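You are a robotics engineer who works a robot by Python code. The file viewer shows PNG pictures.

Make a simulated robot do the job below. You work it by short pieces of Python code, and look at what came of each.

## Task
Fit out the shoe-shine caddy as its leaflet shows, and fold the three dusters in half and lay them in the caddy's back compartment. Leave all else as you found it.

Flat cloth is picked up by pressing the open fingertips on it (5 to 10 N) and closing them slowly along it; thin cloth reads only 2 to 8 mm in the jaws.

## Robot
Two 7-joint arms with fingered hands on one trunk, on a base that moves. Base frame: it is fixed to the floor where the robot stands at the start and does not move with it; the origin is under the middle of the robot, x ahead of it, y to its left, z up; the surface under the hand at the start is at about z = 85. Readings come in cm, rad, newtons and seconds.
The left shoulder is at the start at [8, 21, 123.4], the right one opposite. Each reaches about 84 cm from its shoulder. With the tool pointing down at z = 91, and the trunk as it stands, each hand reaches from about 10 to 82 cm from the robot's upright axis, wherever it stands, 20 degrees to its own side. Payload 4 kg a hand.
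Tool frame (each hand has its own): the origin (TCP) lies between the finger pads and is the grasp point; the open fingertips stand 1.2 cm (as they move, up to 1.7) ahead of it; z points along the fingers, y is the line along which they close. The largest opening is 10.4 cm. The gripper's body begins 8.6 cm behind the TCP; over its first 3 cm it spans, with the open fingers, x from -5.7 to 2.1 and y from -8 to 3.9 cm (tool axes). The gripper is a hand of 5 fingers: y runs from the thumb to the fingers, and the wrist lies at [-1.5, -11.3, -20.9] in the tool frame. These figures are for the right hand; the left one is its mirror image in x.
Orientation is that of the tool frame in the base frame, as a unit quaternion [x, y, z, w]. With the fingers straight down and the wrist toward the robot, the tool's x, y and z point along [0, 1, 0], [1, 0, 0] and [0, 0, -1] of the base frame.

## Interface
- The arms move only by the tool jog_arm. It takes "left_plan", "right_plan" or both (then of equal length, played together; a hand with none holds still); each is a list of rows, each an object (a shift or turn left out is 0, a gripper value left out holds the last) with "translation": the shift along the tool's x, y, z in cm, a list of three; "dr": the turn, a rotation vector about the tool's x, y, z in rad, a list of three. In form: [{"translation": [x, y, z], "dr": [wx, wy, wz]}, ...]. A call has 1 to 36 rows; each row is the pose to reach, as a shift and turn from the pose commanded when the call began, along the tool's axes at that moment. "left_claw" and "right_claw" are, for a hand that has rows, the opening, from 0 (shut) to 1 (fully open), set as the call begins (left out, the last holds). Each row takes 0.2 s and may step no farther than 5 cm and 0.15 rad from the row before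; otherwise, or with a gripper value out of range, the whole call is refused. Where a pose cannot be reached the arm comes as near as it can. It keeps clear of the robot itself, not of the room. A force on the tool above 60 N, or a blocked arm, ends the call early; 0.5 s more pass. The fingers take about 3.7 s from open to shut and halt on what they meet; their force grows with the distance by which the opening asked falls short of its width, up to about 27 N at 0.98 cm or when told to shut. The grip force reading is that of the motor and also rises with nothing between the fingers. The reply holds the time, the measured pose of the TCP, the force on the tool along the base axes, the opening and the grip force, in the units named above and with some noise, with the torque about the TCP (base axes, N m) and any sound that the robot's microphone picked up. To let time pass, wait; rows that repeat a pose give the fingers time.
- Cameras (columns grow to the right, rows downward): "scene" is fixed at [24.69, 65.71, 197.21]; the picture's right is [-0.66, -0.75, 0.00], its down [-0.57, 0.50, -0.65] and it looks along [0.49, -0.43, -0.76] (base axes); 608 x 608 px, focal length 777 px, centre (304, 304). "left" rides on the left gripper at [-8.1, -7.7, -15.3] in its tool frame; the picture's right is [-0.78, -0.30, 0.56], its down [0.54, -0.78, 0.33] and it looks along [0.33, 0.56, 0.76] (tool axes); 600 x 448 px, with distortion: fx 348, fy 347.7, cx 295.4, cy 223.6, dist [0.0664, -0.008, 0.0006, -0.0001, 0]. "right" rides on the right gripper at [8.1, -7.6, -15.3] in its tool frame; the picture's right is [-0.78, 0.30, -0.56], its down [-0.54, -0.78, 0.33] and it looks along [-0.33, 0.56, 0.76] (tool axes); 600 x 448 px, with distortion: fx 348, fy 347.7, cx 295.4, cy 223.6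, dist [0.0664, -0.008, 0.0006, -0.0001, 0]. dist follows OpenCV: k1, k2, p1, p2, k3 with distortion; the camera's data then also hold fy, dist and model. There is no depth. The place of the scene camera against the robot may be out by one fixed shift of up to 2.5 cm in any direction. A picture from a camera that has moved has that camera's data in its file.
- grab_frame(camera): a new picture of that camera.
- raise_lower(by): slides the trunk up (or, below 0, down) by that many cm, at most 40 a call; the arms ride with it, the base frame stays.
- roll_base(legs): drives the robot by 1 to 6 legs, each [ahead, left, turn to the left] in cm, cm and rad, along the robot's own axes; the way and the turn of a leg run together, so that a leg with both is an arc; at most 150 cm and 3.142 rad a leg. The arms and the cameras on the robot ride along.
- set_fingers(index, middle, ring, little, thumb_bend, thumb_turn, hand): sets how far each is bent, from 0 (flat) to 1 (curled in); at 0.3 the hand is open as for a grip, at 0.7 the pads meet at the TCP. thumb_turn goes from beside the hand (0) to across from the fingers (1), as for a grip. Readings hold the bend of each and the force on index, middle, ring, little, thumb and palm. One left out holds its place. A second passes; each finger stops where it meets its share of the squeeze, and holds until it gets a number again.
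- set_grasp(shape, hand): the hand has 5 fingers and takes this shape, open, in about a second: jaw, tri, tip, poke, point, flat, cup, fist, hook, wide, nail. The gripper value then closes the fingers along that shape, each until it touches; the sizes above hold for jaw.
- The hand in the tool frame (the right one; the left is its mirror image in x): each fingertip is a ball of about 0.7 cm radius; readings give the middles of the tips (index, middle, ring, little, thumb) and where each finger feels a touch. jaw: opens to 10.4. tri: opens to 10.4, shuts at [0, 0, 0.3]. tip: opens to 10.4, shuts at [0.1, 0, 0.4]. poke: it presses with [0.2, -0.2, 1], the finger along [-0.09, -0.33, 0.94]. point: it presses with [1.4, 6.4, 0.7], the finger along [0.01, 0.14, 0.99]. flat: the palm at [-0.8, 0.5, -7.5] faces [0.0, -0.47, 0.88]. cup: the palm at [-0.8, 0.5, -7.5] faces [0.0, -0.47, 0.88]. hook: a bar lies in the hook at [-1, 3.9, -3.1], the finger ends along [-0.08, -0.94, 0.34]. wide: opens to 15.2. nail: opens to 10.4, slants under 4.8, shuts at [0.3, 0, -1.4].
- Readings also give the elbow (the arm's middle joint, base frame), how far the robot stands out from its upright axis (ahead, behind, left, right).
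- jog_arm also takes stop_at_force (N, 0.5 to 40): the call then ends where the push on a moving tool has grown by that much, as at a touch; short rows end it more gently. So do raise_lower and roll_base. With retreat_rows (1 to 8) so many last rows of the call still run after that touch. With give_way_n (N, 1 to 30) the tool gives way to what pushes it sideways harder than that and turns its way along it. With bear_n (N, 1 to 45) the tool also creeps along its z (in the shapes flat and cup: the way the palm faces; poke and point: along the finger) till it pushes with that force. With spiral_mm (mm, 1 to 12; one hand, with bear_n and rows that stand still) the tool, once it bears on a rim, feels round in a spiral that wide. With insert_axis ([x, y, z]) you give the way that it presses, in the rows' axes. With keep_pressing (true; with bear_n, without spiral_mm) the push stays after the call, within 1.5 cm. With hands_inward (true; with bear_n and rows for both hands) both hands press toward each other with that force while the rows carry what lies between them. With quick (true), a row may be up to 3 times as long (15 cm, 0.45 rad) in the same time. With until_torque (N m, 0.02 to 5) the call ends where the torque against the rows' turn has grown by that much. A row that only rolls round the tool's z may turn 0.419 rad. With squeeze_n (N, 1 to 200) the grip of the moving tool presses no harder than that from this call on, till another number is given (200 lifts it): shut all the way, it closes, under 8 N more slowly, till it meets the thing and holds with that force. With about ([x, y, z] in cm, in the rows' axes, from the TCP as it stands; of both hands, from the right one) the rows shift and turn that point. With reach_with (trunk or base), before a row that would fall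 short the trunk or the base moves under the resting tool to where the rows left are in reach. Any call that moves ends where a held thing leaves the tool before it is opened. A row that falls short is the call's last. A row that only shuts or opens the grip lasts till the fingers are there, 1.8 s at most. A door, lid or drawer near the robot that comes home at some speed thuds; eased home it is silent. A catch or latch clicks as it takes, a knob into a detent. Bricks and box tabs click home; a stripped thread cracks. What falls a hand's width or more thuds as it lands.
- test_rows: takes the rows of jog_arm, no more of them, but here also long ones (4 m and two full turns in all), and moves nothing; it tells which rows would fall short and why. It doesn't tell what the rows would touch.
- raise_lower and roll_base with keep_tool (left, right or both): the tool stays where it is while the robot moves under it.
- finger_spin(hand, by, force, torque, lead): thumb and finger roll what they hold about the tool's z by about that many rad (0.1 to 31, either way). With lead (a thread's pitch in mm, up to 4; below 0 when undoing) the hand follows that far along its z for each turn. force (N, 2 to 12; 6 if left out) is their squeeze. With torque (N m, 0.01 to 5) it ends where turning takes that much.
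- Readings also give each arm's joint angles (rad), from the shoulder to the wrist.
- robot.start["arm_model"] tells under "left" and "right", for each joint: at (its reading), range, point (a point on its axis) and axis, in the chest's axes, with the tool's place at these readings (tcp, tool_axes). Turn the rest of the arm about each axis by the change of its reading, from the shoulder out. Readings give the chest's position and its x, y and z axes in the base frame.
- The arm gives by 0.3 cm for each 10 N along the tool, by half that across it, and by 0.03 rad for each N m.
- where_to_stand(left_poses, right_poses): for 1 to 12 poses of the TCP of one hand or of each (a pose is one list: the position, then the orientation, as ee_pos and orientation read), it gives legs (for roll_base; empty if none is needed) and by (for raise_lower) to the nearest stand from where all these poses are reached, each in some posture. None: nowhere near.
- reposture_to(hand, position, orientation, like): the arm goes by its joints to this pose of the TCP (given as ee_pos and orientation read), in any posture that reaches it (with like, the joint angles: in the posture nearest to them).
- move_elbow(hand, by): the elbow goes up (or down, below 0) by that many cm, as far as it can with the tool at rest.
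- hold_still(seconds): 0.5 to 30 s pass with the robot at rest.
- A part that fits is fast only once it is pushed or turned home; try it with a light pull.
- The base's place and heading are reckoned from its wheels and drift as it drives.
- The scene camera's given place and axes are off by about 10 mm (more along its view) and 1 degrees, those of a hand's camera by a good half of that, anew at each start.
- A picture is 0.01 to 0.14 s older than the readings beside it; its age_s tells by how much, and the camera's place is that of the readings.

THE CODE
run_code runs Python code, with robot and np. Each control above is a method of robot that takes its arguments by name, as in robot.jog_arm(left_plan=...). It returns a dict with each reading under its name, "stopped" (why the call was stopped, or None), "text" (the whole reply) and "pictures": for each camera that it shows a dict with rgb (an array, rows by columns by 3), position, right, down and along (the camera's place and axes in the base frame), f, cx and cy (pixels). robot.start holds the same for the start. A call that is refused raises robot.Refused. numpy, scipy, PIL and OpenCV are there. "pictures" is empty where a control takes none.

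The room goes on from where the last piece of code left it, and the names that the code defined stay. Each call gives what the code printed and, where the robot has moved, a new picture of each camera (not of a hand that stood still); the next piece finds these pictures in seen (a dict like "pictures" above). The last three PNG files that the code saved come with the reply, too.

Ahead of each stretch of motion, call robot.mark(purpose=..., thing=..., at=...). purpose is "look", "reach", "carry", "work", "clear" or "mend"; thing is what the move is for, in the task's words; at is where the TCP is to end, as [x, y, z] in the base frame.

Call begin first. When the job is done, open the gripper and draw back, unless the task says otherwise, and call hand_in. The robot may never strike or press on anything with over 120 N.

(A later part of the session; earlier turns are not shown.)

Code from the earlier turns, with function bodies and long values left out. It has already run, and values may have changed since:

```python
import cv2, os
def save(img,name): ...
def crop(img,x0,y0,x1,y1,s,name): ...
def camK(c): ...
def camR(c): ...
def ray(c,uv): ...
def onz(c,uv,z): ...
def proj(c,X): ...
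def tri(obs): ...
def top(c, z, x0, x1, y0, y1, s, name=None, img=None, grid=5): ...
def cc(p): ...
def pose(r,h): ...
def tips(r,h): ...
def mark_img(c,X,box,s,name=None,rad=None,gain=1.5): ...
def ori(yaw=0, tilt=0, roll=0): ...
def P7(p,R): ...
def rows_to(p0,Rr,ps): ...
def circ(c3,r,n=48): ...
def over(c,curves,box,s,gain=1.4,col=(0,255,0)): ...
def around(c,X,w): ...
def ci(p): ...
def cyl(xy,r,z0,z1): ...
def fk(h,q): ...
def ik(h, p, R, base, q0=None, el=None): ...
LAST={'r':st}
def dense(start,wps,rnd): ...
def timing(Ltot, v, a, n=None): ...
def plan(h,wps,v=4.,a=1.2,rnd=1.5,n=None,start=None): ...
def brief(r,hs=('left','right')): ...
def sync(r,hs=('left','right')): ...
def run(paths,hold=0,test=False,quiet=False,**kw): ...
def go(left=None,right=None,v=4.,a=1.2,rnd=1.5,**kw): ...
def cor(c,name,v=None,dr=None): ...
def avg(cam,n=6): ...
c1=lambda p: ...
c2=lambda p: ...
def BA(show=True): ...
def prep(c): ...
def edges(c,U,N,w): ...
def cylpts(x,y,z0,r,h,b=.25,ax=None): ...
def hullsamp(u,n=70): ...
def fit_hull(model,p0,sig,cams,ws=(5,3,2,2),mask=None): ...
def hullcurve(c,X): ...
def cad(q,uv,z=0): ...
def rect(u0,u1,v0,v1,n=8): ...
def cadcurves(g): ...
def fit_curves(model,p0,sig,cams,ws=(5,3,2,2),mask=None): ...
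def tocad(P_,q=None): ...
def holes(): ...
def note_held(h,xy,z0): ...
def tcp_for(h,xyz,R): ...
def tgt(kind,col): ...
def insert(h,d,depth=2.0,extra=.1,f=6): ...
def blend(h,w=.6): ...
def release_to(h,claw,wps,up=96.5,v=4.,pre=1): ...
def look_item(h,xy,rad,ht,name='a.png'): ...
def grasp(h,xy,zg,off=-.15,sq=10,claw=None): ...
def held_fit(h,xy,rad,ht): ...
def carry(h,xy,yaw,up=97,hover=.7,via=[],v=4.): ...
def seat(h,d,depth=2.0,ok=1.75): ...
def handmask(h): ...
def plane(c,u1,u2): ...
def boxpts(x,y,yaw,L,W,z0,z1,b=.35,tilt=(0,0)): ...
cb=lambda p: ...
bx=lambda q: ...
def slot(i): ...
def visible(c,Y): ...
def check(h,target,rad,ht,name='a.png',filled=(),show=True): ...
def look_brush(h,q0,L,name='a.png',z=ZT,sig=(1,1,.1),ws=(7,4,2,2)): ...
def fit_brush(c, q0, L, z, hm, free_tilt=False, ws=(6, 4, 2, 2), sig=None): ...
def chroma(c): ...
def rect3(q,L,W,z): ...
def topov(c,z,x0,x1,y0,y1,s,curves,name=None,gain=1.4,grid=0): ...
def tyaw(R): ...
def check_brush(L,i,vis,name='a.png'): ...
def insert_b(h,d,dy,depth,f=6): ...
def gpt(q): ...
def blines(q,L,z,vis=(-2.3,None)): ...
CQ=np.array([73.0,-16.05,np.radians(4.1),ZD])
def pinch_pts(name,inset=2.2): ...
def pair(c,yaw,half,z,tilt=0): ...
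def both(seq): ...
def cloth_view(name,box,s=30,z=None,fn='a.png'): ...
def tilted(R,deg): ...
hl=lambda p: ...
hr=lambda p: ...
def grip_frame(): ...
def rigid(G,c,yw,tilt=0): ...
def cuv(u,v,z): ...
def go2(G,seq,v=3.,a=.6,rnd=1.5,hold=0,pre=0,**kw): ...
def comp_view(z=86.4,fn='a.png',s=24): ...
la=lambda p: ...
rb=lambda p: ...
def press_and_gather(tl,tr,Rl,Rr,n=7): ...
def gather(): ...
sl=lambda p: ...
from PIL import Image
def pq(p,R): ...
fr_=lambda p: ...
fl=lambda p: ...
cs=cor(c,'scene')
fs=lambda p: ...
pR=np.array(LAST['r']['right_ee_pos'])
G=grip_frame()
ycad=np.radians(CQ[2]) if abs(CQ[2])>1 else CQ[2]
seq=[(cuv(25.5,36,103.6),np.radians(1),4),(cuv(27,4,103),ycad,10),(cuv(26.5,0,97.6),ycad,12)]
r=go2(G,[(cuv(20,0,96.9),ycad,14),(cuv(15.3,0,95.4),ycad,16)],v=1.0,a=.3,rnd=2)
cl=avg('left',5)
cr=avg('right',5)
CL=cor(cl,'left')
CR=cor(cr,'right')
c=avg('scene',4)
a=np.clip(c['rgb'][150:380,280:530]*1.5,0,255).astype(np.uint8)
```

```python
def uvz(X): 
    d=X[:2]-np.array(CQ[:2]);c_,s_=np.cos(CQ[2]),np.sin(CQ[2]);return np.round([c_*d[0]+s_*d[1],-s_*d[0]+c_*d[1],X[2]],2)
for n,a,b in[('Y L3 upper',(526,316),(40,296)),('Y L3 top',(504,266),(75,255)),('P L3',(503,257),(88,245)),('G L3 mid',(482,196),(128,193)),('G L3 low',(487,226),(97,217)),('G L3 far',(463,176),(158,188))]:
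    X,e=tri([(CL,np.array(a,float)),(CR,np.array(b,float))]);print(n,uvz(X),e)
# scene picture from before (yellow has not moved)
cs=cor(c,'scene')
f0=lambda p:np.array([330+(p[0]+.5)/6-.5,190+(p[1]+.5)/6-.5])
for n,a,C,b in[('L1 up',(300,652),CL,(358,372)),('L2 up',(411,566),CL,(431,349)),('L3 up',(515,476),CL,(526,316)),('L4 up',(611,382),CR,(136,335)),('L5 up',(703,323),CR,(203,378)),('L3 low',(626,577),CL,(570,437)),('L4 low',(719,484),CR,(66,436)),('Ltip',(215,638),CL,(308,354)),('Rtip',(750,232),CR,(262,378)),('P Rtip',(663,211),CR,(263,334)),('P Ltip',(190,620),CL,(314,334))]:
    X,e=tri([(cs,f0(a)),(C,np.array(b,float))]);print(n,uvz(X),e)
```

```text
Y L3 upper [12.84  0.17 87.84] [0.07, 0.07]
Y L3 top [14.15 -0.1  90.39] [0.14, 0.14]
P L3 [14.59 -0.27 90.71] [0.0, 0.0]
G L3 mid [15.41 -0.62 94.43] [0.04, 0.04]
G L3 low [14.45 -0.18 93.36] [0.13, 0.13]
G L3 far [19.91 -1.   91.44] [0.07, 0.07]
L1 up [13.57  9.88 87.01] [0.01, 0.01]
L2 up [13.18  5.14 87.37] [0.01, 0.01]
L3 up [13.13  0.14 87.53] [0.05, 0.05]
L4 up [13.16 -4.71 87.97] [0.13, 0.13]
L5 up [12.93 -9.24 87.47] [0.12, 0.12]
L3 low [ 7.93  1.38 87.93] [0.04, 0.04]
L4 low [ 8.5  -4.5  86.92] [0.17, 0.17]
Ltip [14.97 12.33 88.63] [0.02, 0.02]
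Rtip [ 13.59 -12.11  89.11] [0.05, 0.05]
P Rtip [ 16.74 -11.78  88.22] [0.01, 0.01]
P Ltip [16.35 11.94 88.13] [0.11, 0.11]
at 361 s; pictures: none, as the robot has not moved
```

```python
robot.mark(purpose='carry',thing='green duster',at=cuv(7.8,0,89.9).tolist())
r=go2(G,[(cuv(11.3,0,93.0),ycad,16),(cuv(8.4,0,90.9),ycad,16),(cuv(8.0,0,90.0),ycad,16)],v=.8,a=.3,rnd=1.2)
for h in('left','right'): print(np.round(tips(r,h)[[0,1,4]],2).tolist())
comp_view(89)
c=avg('scene',4)
a=np.clip(c['rgb'][170:400,300:550]*1.5,0,255).astype(np.uint8)
Image.fromarray(a).resize((1000,920),Image.BICUBIC).save('s.png')
```

```text
t 364.2 stopped None base [38.16, 15.51, -0.002] chest z 128.37 | 
  left [80.27 -5.95 89.8 ] dcmd [-0.03  0.01 -0.06] [ 0.05  0.36 -0.12] F [0.8, -0.5, 1.7] w 0.34 g 14.8 ff [0.0, 0.1, 0.1, 0.0, 0.1, 0.1] elb [63.4, 24.9, 106.6] q [-0.69  0.79 -1.06  1.04 -0.27 -1.57  1.73]
  right [ 81.66 -24.97  90.17] dcmd [-0.    0.03  0.03] [ 0.17  0.19 -0.25] F [0.5, 0.1, 1.6] w 0.0 g 14.7 ff [0.0, 0.0, 0.1, 0.1, 0.1, 0.1] elb [47.2, -6.4, 98.4] q [ 0.87  0.12  0.03  1.67  0.83 -1.31 -1.04]
  >> ["left joints allow a turn about the tool's z of: [3.142, -1.047]", "right joints allow a turn about the tool's z of: [1.222, -2.793]"]
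[[81.35, -6.62, 89.76], [80.67, -4.9, 89.72], [80.03, -6.3, 89.67]]
[[81.44, -24.26, 89.87], [81.61, -25.75, 89.76], [80.78, -24.98, 89.63]]
at 364 s; pictures: scene, right, left, a.png, s.png
```

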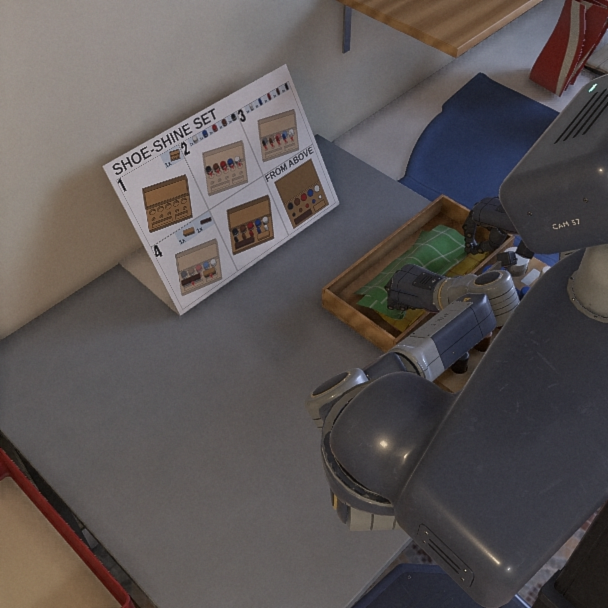

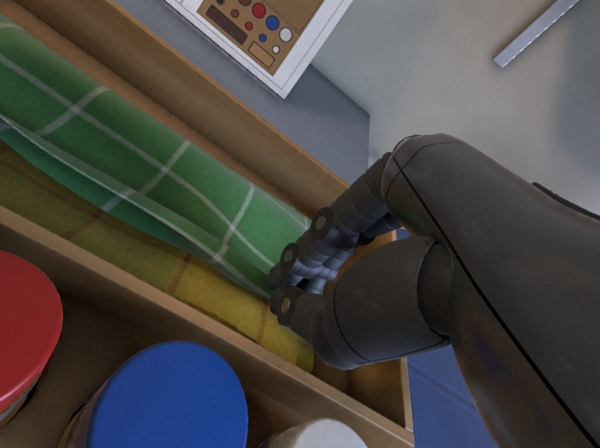

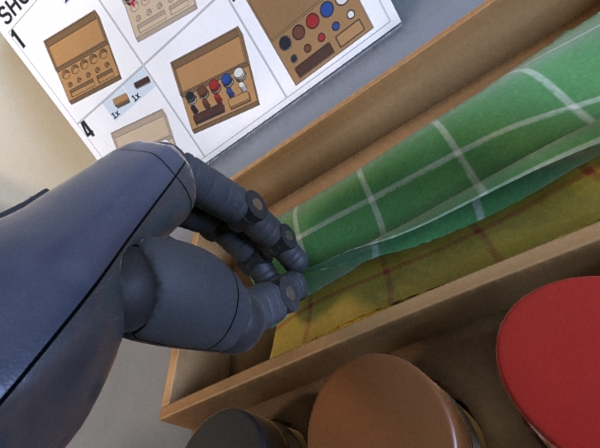

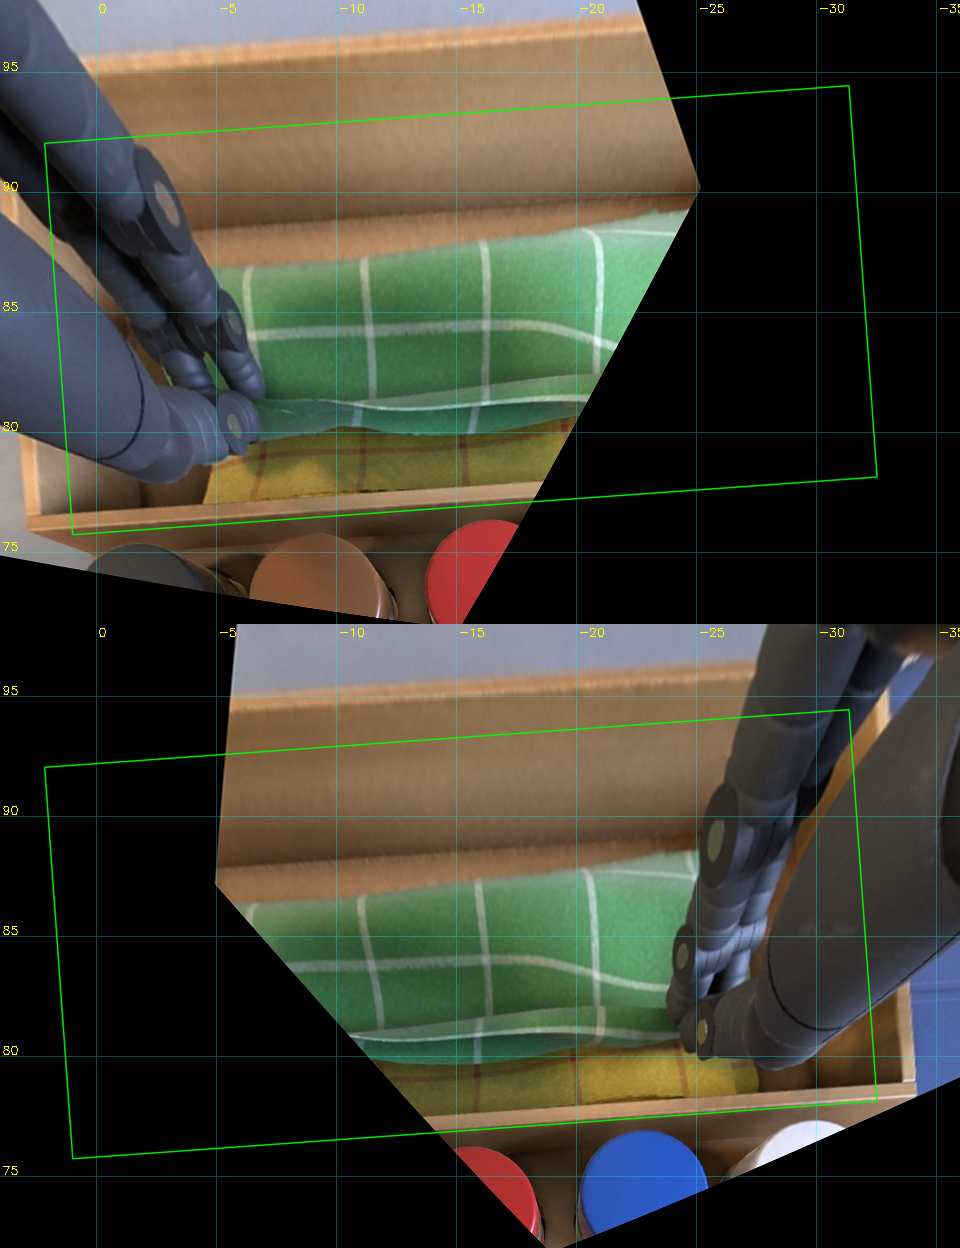

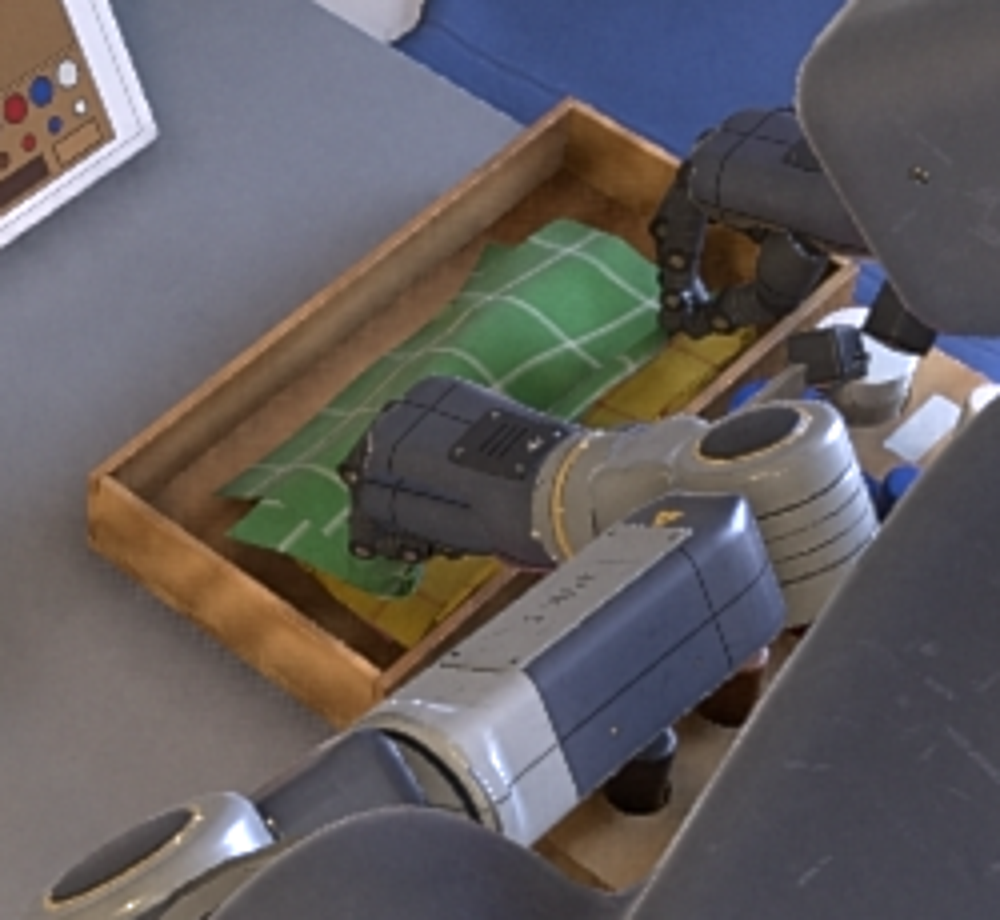

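```python
robot.mark(purpose='clear',thing='green duster',at=cuv(7.5,0,102).tolist())
r=go2(G,[(cuv(8.0,0,94),ycad,13),(cuv(6.5,0,102),ycad,4)],v=1.8,a=.35,rnd=1.5,pre=4,left_claw=.32,right_claw=.32)
for h in('left','right'): print(np.round(tips(r,h)[[0,1,4]],2).tolist())
comp_view(88.5)
c=avg('scene',6)
a=np.clip(c['rgb'][170:400,300:550]*1.5,0,255).astype(np.uint8)
Image.fromarray(a).resize((1000,920),Image.BICUBIC).save('s.png')
```

```text
t 368.9 stopped None base [38.17, 15.51, -0.002] chest z 128.41 | 
  left [ 78.8   -6.1  101.89] dcmd [-0.   -0.03  0.03] [ 0.03 -0.14  0.22] F [1.3, 1.5, -1.4] w 3.36 g 0.0 ff [0.0, 0.1, 0.1, 0.0, 0.0, 0.1] elb [66.1, 22.9, 110.5] q [-0.67  0.97 -0.87  1.25 -0.04 -1.85  1.47]
  right [ 80.14 -25.15 102.12] dcmd [-0.03 -0.05 -0.02] [-0.25 -0.11  0.12] F [-1.4, 0.1, -0.2] w 3.28 g 0.0 ff [0.0, 0.1, 0.1, 0.0, 0.1, 0.0] elb [52.9, -13.6, 100.3] q [ 0.88  0.43 -0.04  1.87  0.65 -1.8  -0.64]
  >> ["left joints allow a turn about the tool's z of: [3.142, -0.524]", "right joints allow a turn about the tool's z of: [1.745, -2.967]"]
[[81.27, -6.68, 101.72], [81.02, -4.85, 101.62], [76.34, -6.48, 101.31]]
[[82.43, -23.98, 101.93], [82.67, -25.68, 101.87], [77.71, -25.41, 101.6]]
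at 369 s; pictures: scene, right, left, a.png, s.png
```

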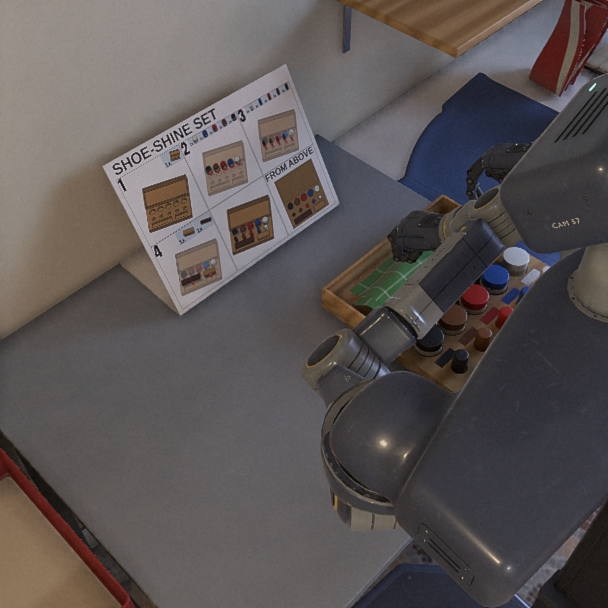

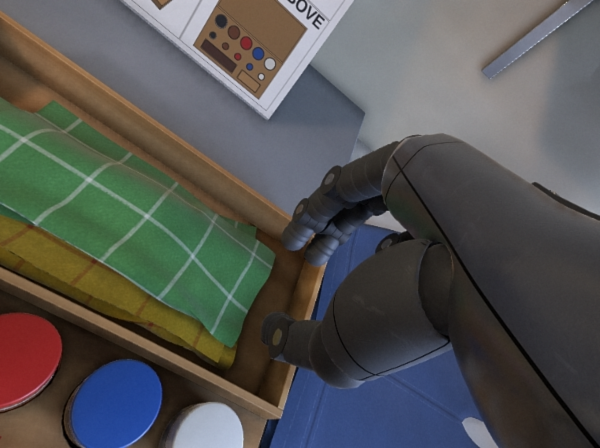

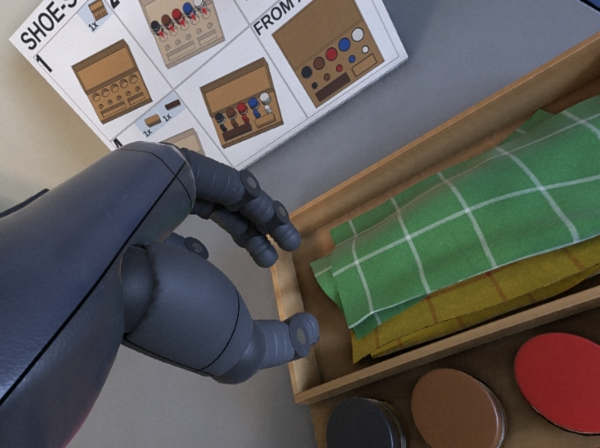

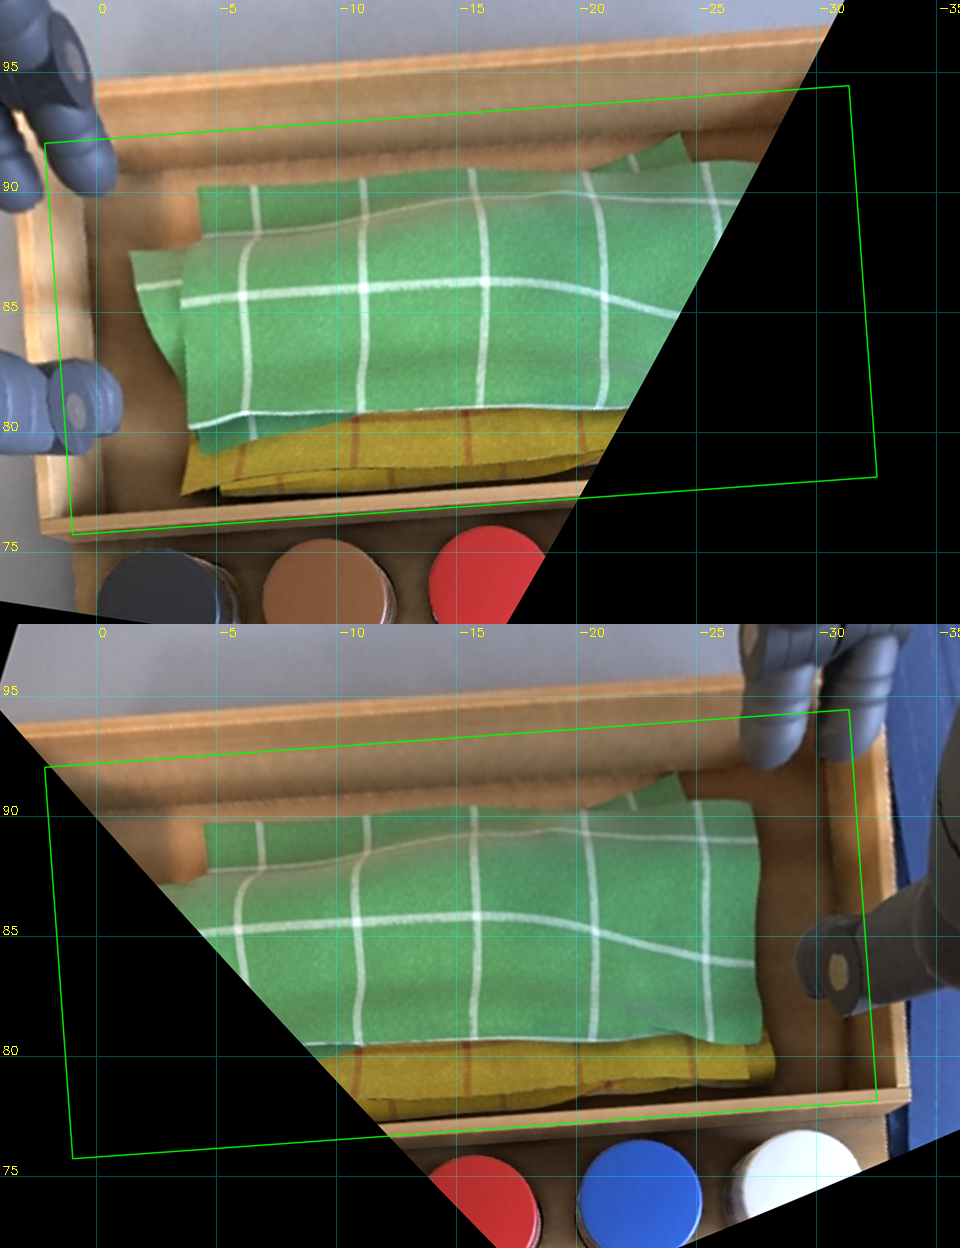

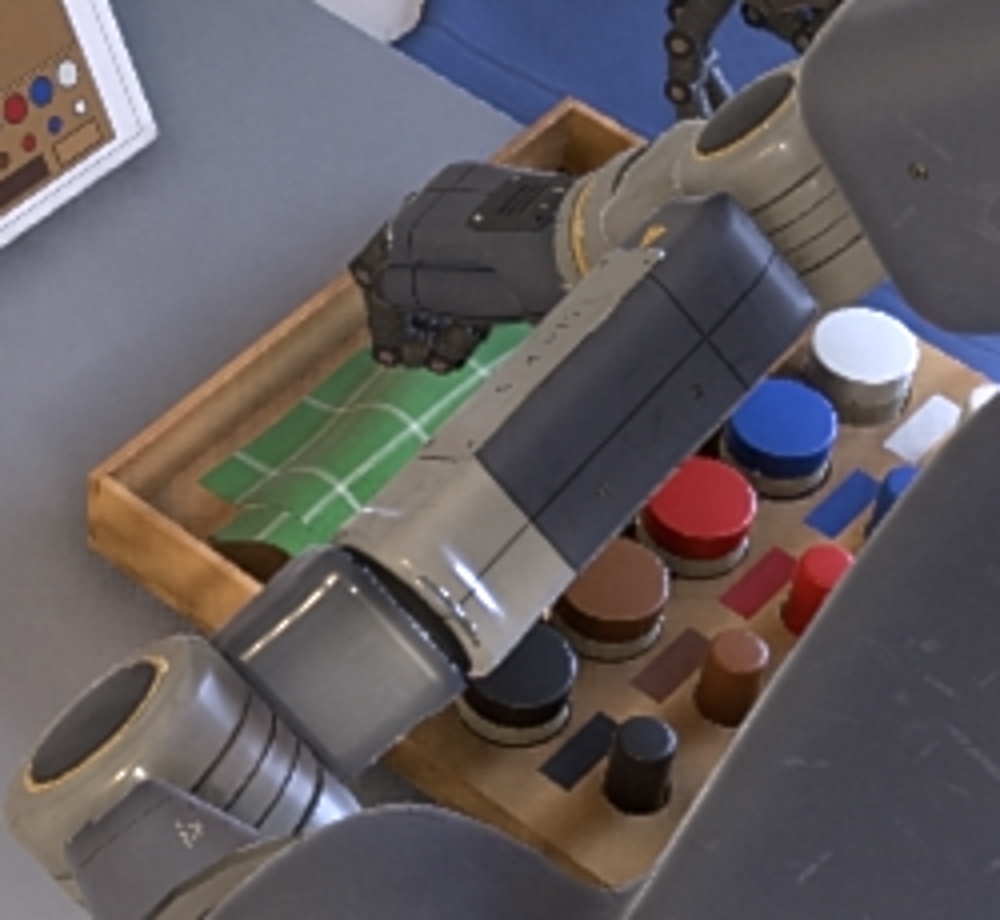

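```python
cl=avg('left',8);cr=avg('right',8);CL=cor(cl,'left');CR=cor(cr,'right');cs=cor(c,'scene')
a=np.clip(cl['rgb'][80:400,280:600]*1.7,0,255).astype(np.uint8);b=np.clip(cr['rgb'][70:390,0:320]*2.2,0,255).astype(np.uint8)
Image.fromarray(a).resize((1280,1280),Image.BICUBIC).save('l.png');Image.fromarray(b).resize((1280,1280),Image.BICUBIC).save('r.png')
```

```text
at 369 s; pictures: l.png, r.png
```

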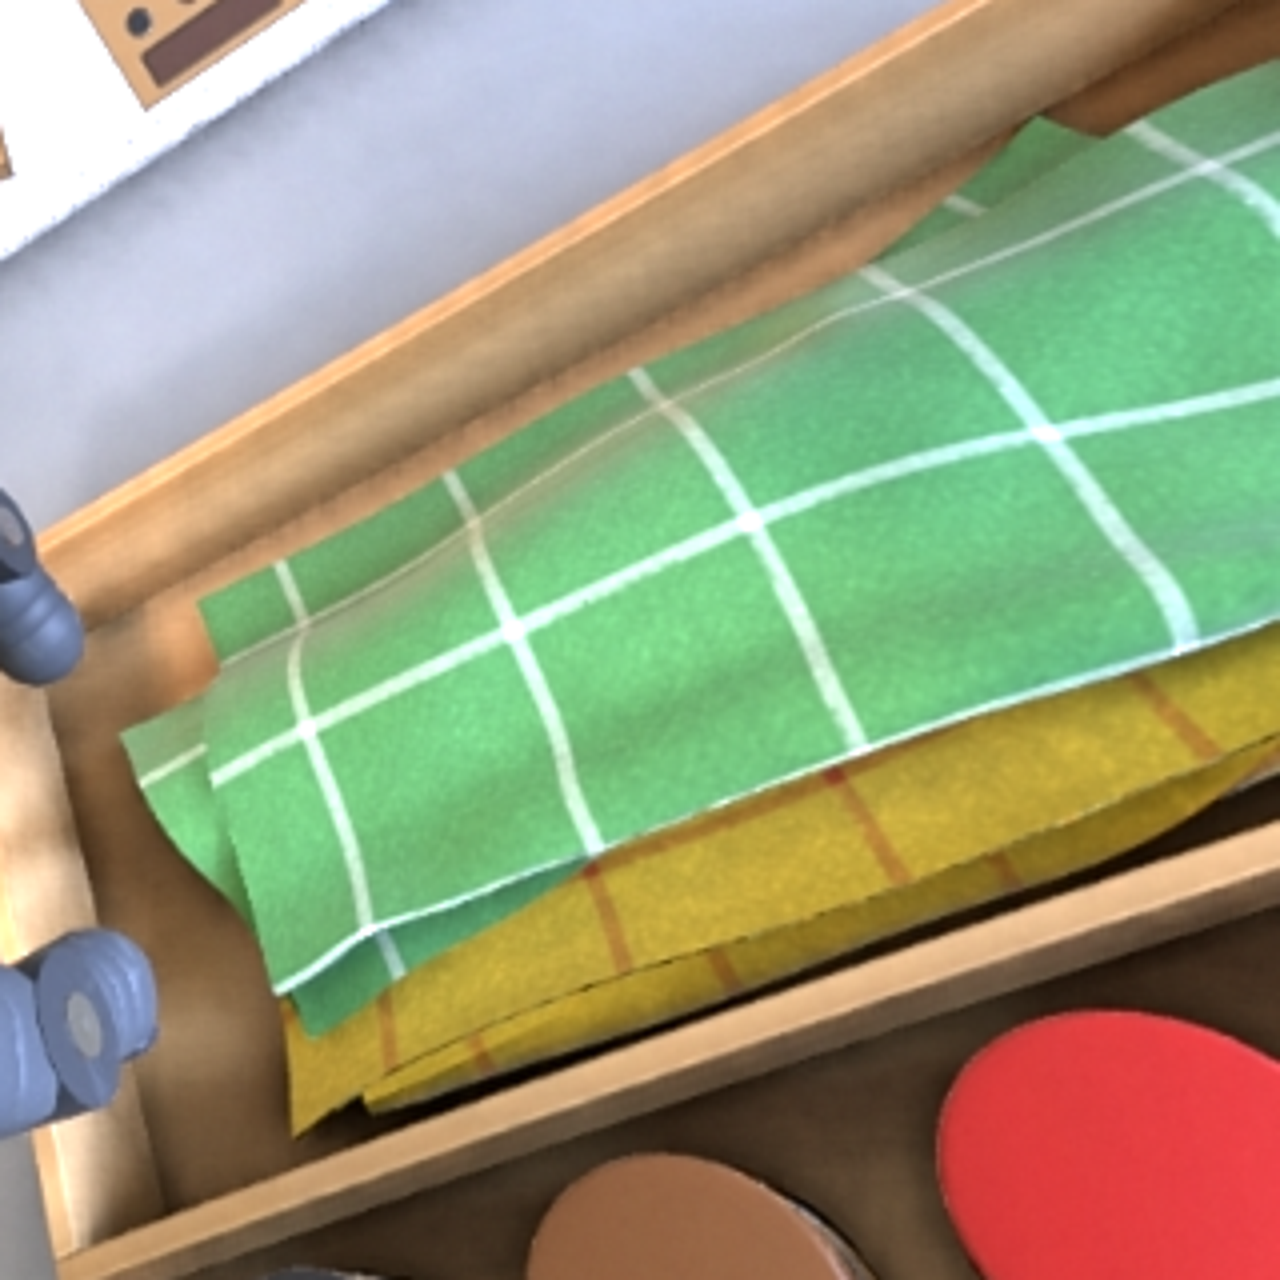

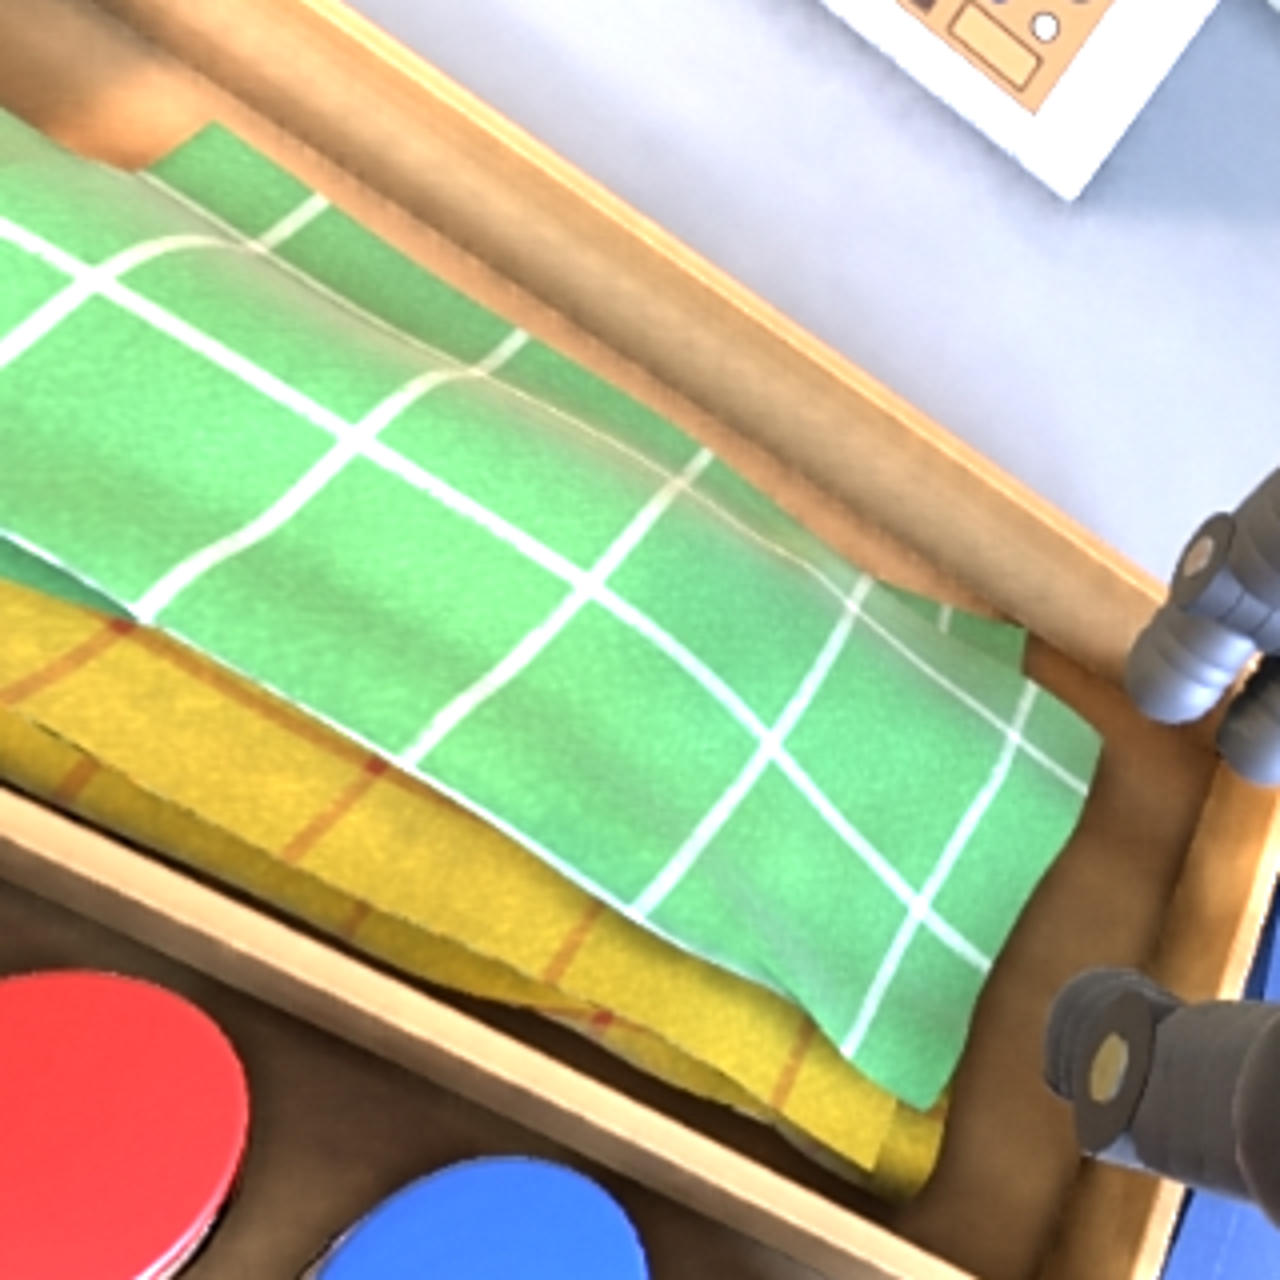

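```python
fl=lambda p:np.array([280+(p[0]+.5)/4-.5,80+(p[1]+.5)/4-.5]);fr_=lambda p:np.array([(p[0]+.5)/4-.5,70+(p[1]+.5)/4-.5]);fs=lambda p:np.array([300+(p[0]+.5)*.25-.5,170+(p[1]+.5)*.25-.5])
for n,a,b in[('top FL',(200,600),(215,122)),('top e L1',(280,563),(325,198)),('top e L2',(449,472),(524,333)),('top e L3',(634,370),(708,452)),('top e L4',(864,267),(867,577)),('top e L5',(1133,125),(1033,682)),('top 1 L1',(302,622),(258,245)),('top 1 L3',(665,403),(682,483)),('top 1 L5',(1210,165),(1014,737)),('top 2 L1',(307,728),(97,280)),('top 2 L2',(513,630),(357,438)),('top 2 L3',(750,521),(592,585)),('top 2 L4',(1046,432),(771,744)),('mid L2',(597,853),(143,615)),('mid L3',(860,750),(408,766)),('mid L4',(1187,648),(638,914)),('bot R corner',(1036,117),(1025,630)),('bot e L5',(948,198),(948,606)),('Y e L3',(903,880),(287,862)),('Y low L3',(1012,885),(352,932)),('Y low L2',(733,985),(65,798)),('Y 1 L3',(836,775),(376,766))]:
    X,e=tri([(CL,fl(a)),(CR,fr_(b))]);print(n,uvz(X),e)
for n,a,b in[('top FL',(201,483),(200,600)),('bot L tip',(214,540),(122,737))]:
    X,e=tri([(cs,fs(a)),(CL,fl(b))]);print(n,uvz(X),e)
for z in(86.3,87,88,89): print(z,'botL',uvz(onz(cs,np.array([fs((214,540))]),z)[0]),uvz(onz(CL,np.array([fl((122,737))]),z)[0]),'topR',uvz(onz(CR,np.array([fr_((1103,742))]),z)[0]))
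a=np.clip(c['rgb'][260:340,325:405]*1.7,0,255).astype(np.uint8)
Image.fromarray(a).resize((960,960),Image.BICUBIC).save('s.png')
```

```text
top FL [17.97 10.55 88.19] [0.21, 0.21]
top e L1 [18.18  8.38 87.73] [0.18, 0.18]
top e L2 [17.82  3.68 88.17] [0.23, 0.23]
top e L3 [17.85 -0.88 88.23] [0.24, 0.24]
top e L4 [16.76 -5.39 89.1 ] [0.26, 0.26]
top e L5 [16.14 -9.83 90.06] [0.22, 0.22]
top 1 L1 [16.12  8.34 87.96] [0.2, 0.2]
top 1 L3 [16.05 -0.95 89.16] [0.21, 0.21]
top 1 L5 [14.16 -9.82 90.72] [0.23, 0.23]
top 2 L1 [12.44  8.65 89.8 ] [0.17, 0.17]
top 2 L2 [12.09  3.8  90.37] [0.16, 0.16]
top 2 L3 [12.1  -0.93 90.2 ] [0.16, 0.16]
top 2 L4 [10.99 -5.44 90.57] [0.19, 0.19]
mid L2 [ 7.87  4.41 88.89] [0.12, 0.12]
mid L3 [ 7.59 -0.41 89.35] [0.15, 0.15]
mid L4 [ 7.1  -5.13 89.64] [0.12, 0.12]
bot R corner [18.11 -9.33 89.  ] [0.26, 0.26]
bot e L5 [17.69 -7.44 88.6 ] [0.24, 0.24]
Y e L3 [ 5.44  0.12 88.86] [0.17, 0.17]
Y low L3 [ 5.13 -1.32 87.82] [0.11, 0.11]
Y low L2 [ 5.02  3.39 88.02] [0.15, 0.15]
Y 1 L3 [ 7.63  0.09 88.54] [0.15, 0.15]
top FL [19.65 11.32 85.87] [0.22, 0.22]
bot L tip [16.26 14.21 86.91] [0.15, 0.15]
86.3 botL [16.42 13.87 86.3 ] [16.82 14.49 86.3 ] topR [ 18.15 -13.21  86.3 ]
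87 botL [16.05 14.33 87.  ] [16.37 14.19 87.  ] topR [ 17.67 -12.98  87.  ]
88 botL [15.51 14.97 88.  ] [15.74 13.76 88.  ] topR [ 16.97 -12.65  88.  ]
89 botL [14.98 15.62 89.  ] [15.1  13.33 89.  ] topR [ 16.28 -12.31  89.  ]
at 369 s; pictures: s.png
```

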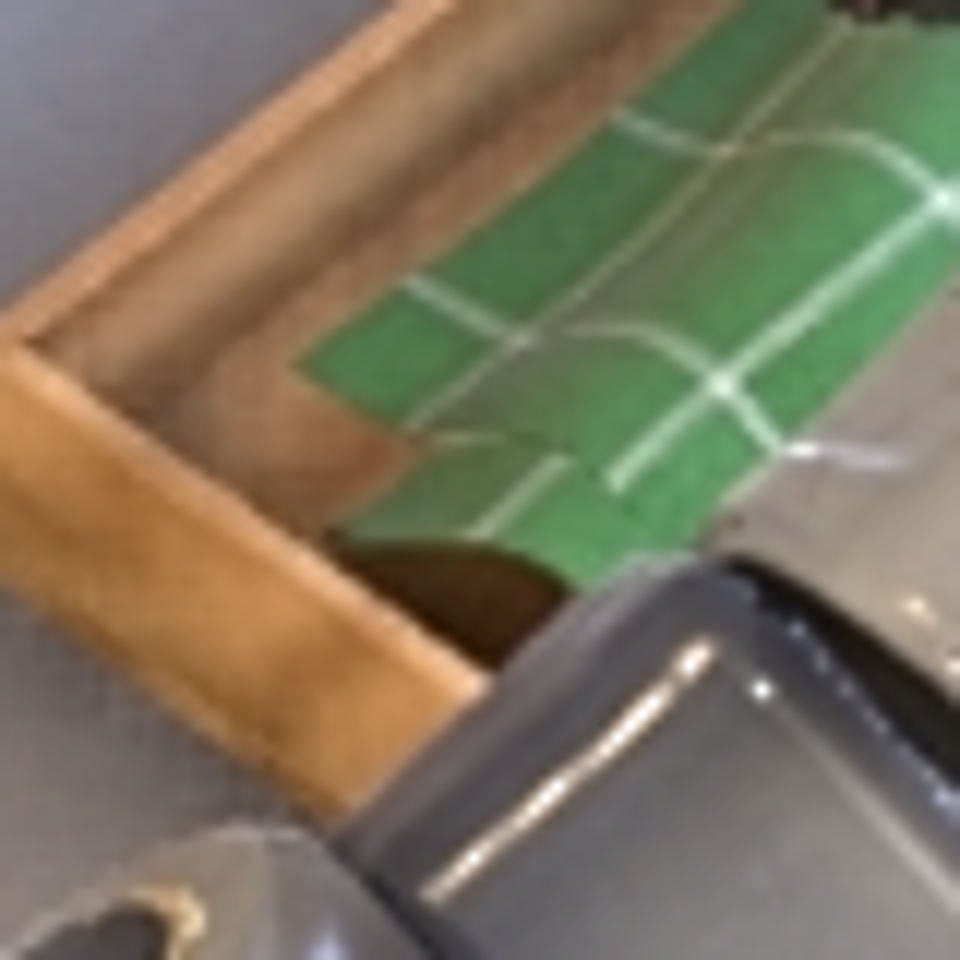

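```python
print('back rim inner edge',[uvz(x).tolist() for x in onz(CL,np.array([fl((60,555)),fl((500,305)),fl((960,25))]),89.95)],[uvz(x).tolist() for x in onz(CR,np.array([fr_((330,25)),fr_((700,305)),fr_((1130,610))]),89.95)])
print('floor line',[uvz(x).tolist() for x in onz(CL,np.array([fl((95,628)),fl((500,415)),fl((1000,135))]),85.95)])
yd=np.degrees(ycad);Rl=ori(yd,1.3,-6);Rr=ori(yd,1.3,6)
robot.mark(purpose='mend',thing='green duster',at=cuv(22.2,9,87).tolist())
Lw=[(cuv(17,9.2,99),Rl),(cuv(22.1,9.2,95),Rl),(cuv(22.1,9.2,92),Rl)];Rw=[(cuv(17,-9,99),Rr),(cuv(22.1,-9,95),Rr),(cuv(22.1,-9,92),Rr)]
go(left=Lw,right=Rw,v=2.4,a=.4,rnd=3,test=True)
```

```text
back rim inner edge [[20.39, 13.3, 89.95], [20.34, 0.88, 89.95], [20.74, -9.29, 89.95]] [[20.17, 9.96, 89.95], [19.63, 1.06, 89.95], [19.45, -11.28, 89.95]]
floor line [[20.75, 14.58, 85.95], [20.54, 2.11, 85.95], [20.79, -9.9, 85.95]]
15 rows: every row is in reach
left fingertips at the last pose, as now bent (base frame): [[96.9, -6.1, 91.7], [96.8, -4.3, 91.5], [93.4, -2.3, 97.2], [93.2, -1.1, 97.7], [91.9, -5.5, 91.6]]
right fingertips at the last pose, as now bent (base frame): [[98.0, -22.3, 91.7], [98.1, -24.1, 91.5], [95.1, -26.5, 97.2], [95.0, -27.7, 97.7], [93.2, -23.6, 91.6]]
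at 369 s; pictures: scene
```

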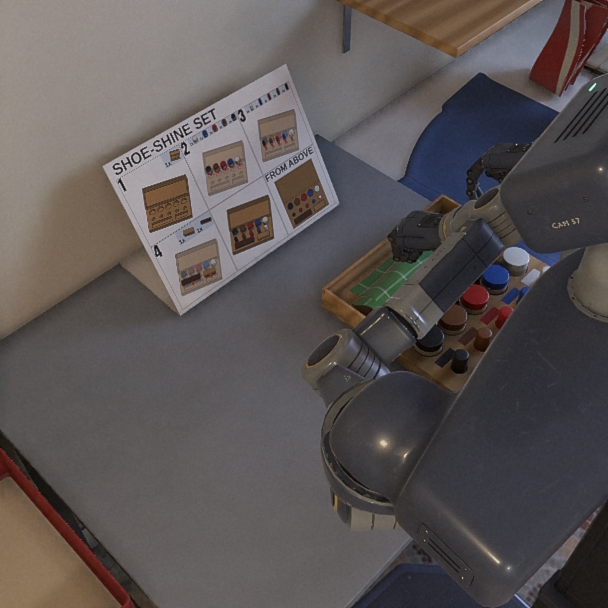

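```python
r=go(left=Lw,right=Rw,v=2.4,a=.4,rnd=3,left_claw=.6,right_claw=.6);blend('left');blend('right')
for h in('left','right'): print([uvz(t).tolist() for t in tips(r,h)])
def look2():
    global cl,cr,CL,CR
    r=LAST['r'];cl=avg('left',6);cr=avg('right',6);CL=cor(cl,'left');CR=cor(cr,'right')
    ims=[]
    for C,h,g in((CL,'left',1.6),(CR,'right',2.1)):
        th=tips(r,h)[4]
        cur=[np.array([cuv(20.3,v,z) for v in np.linspace(-16.8,16.8,30)]) for z in(85.95,89.95)]+[circ([th[0],th[1],z],.7) for z in(86.1,87.5)]+[np.array([th,[th[0],th[1],86.1]])]
        im=np.clip(C['rgb']*g,0,255).astype(np.uint8);im=cv2.resize(im,None,fx=2,fy=2,interpolation=cv2.INTER_CUBIC)
        for X in cur:
            p=(proj(C,X)+.5)*2-.5;cv2.polylines(im,[np.int32(p*16)],False,(255,0,0),1,cv2.LINE_AA,4)
        save(im,h[0]+'.png')
look2()
```

```text
t 372.2 stopped None base [38.16, 15.51, -0.002] chest z 128.42 | 
  left [94.39 -5.31 91.96] dcmd [ 0.   -0.02 -0.04] [ 0.13 -0.27 -0.12] F [-0.6, 0.3, 0.1] w 6.16 g 0.1 ff [0.0, 0.0, 0.1, 0.0, 0.1, 0.0] elb [68.1, 24.3, 111.7] q [-0.57  1.03 -0.8   0.68  0.06 -1.19  1.28]
  right [ 95.68 -23.38  91.93] dcmd [-0.01  0.07 -0.07] [0.11 0.11 0.14] F [-0.2, -1.3, 1.6] w 6.24 g 0.1 ff [0.0, 0.0, 0.1, 0.0, 0.0, 0.0] elb [58.7, -14.5, 102.8] q [ 0.61  0.61 -0.13  1.23  0.51 -1.31 -0.53]
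  >> ["left joints allow a turn about the tool's z of: [1.745, -0.349]", "right joints allow a turn about the tool's z of: [2.443, -1.222]"]
[[25.88, 8.26, 91.79], [25.89, 10.1, 91.54], [21.28, 12.24, 97.23], [21.24, 13.47, 97.76], [18.17, 9.24, 91.51]]
[[25.96, -7.98, 91.72], [25.86, -9.81, 91.54], [21.22, -12.06, 97.09], [21.17, -13.26, 97.71], [18.13, -8.9, 91.57]]
at 372 s; pictures: scene, right, left, l.png, r.png
```

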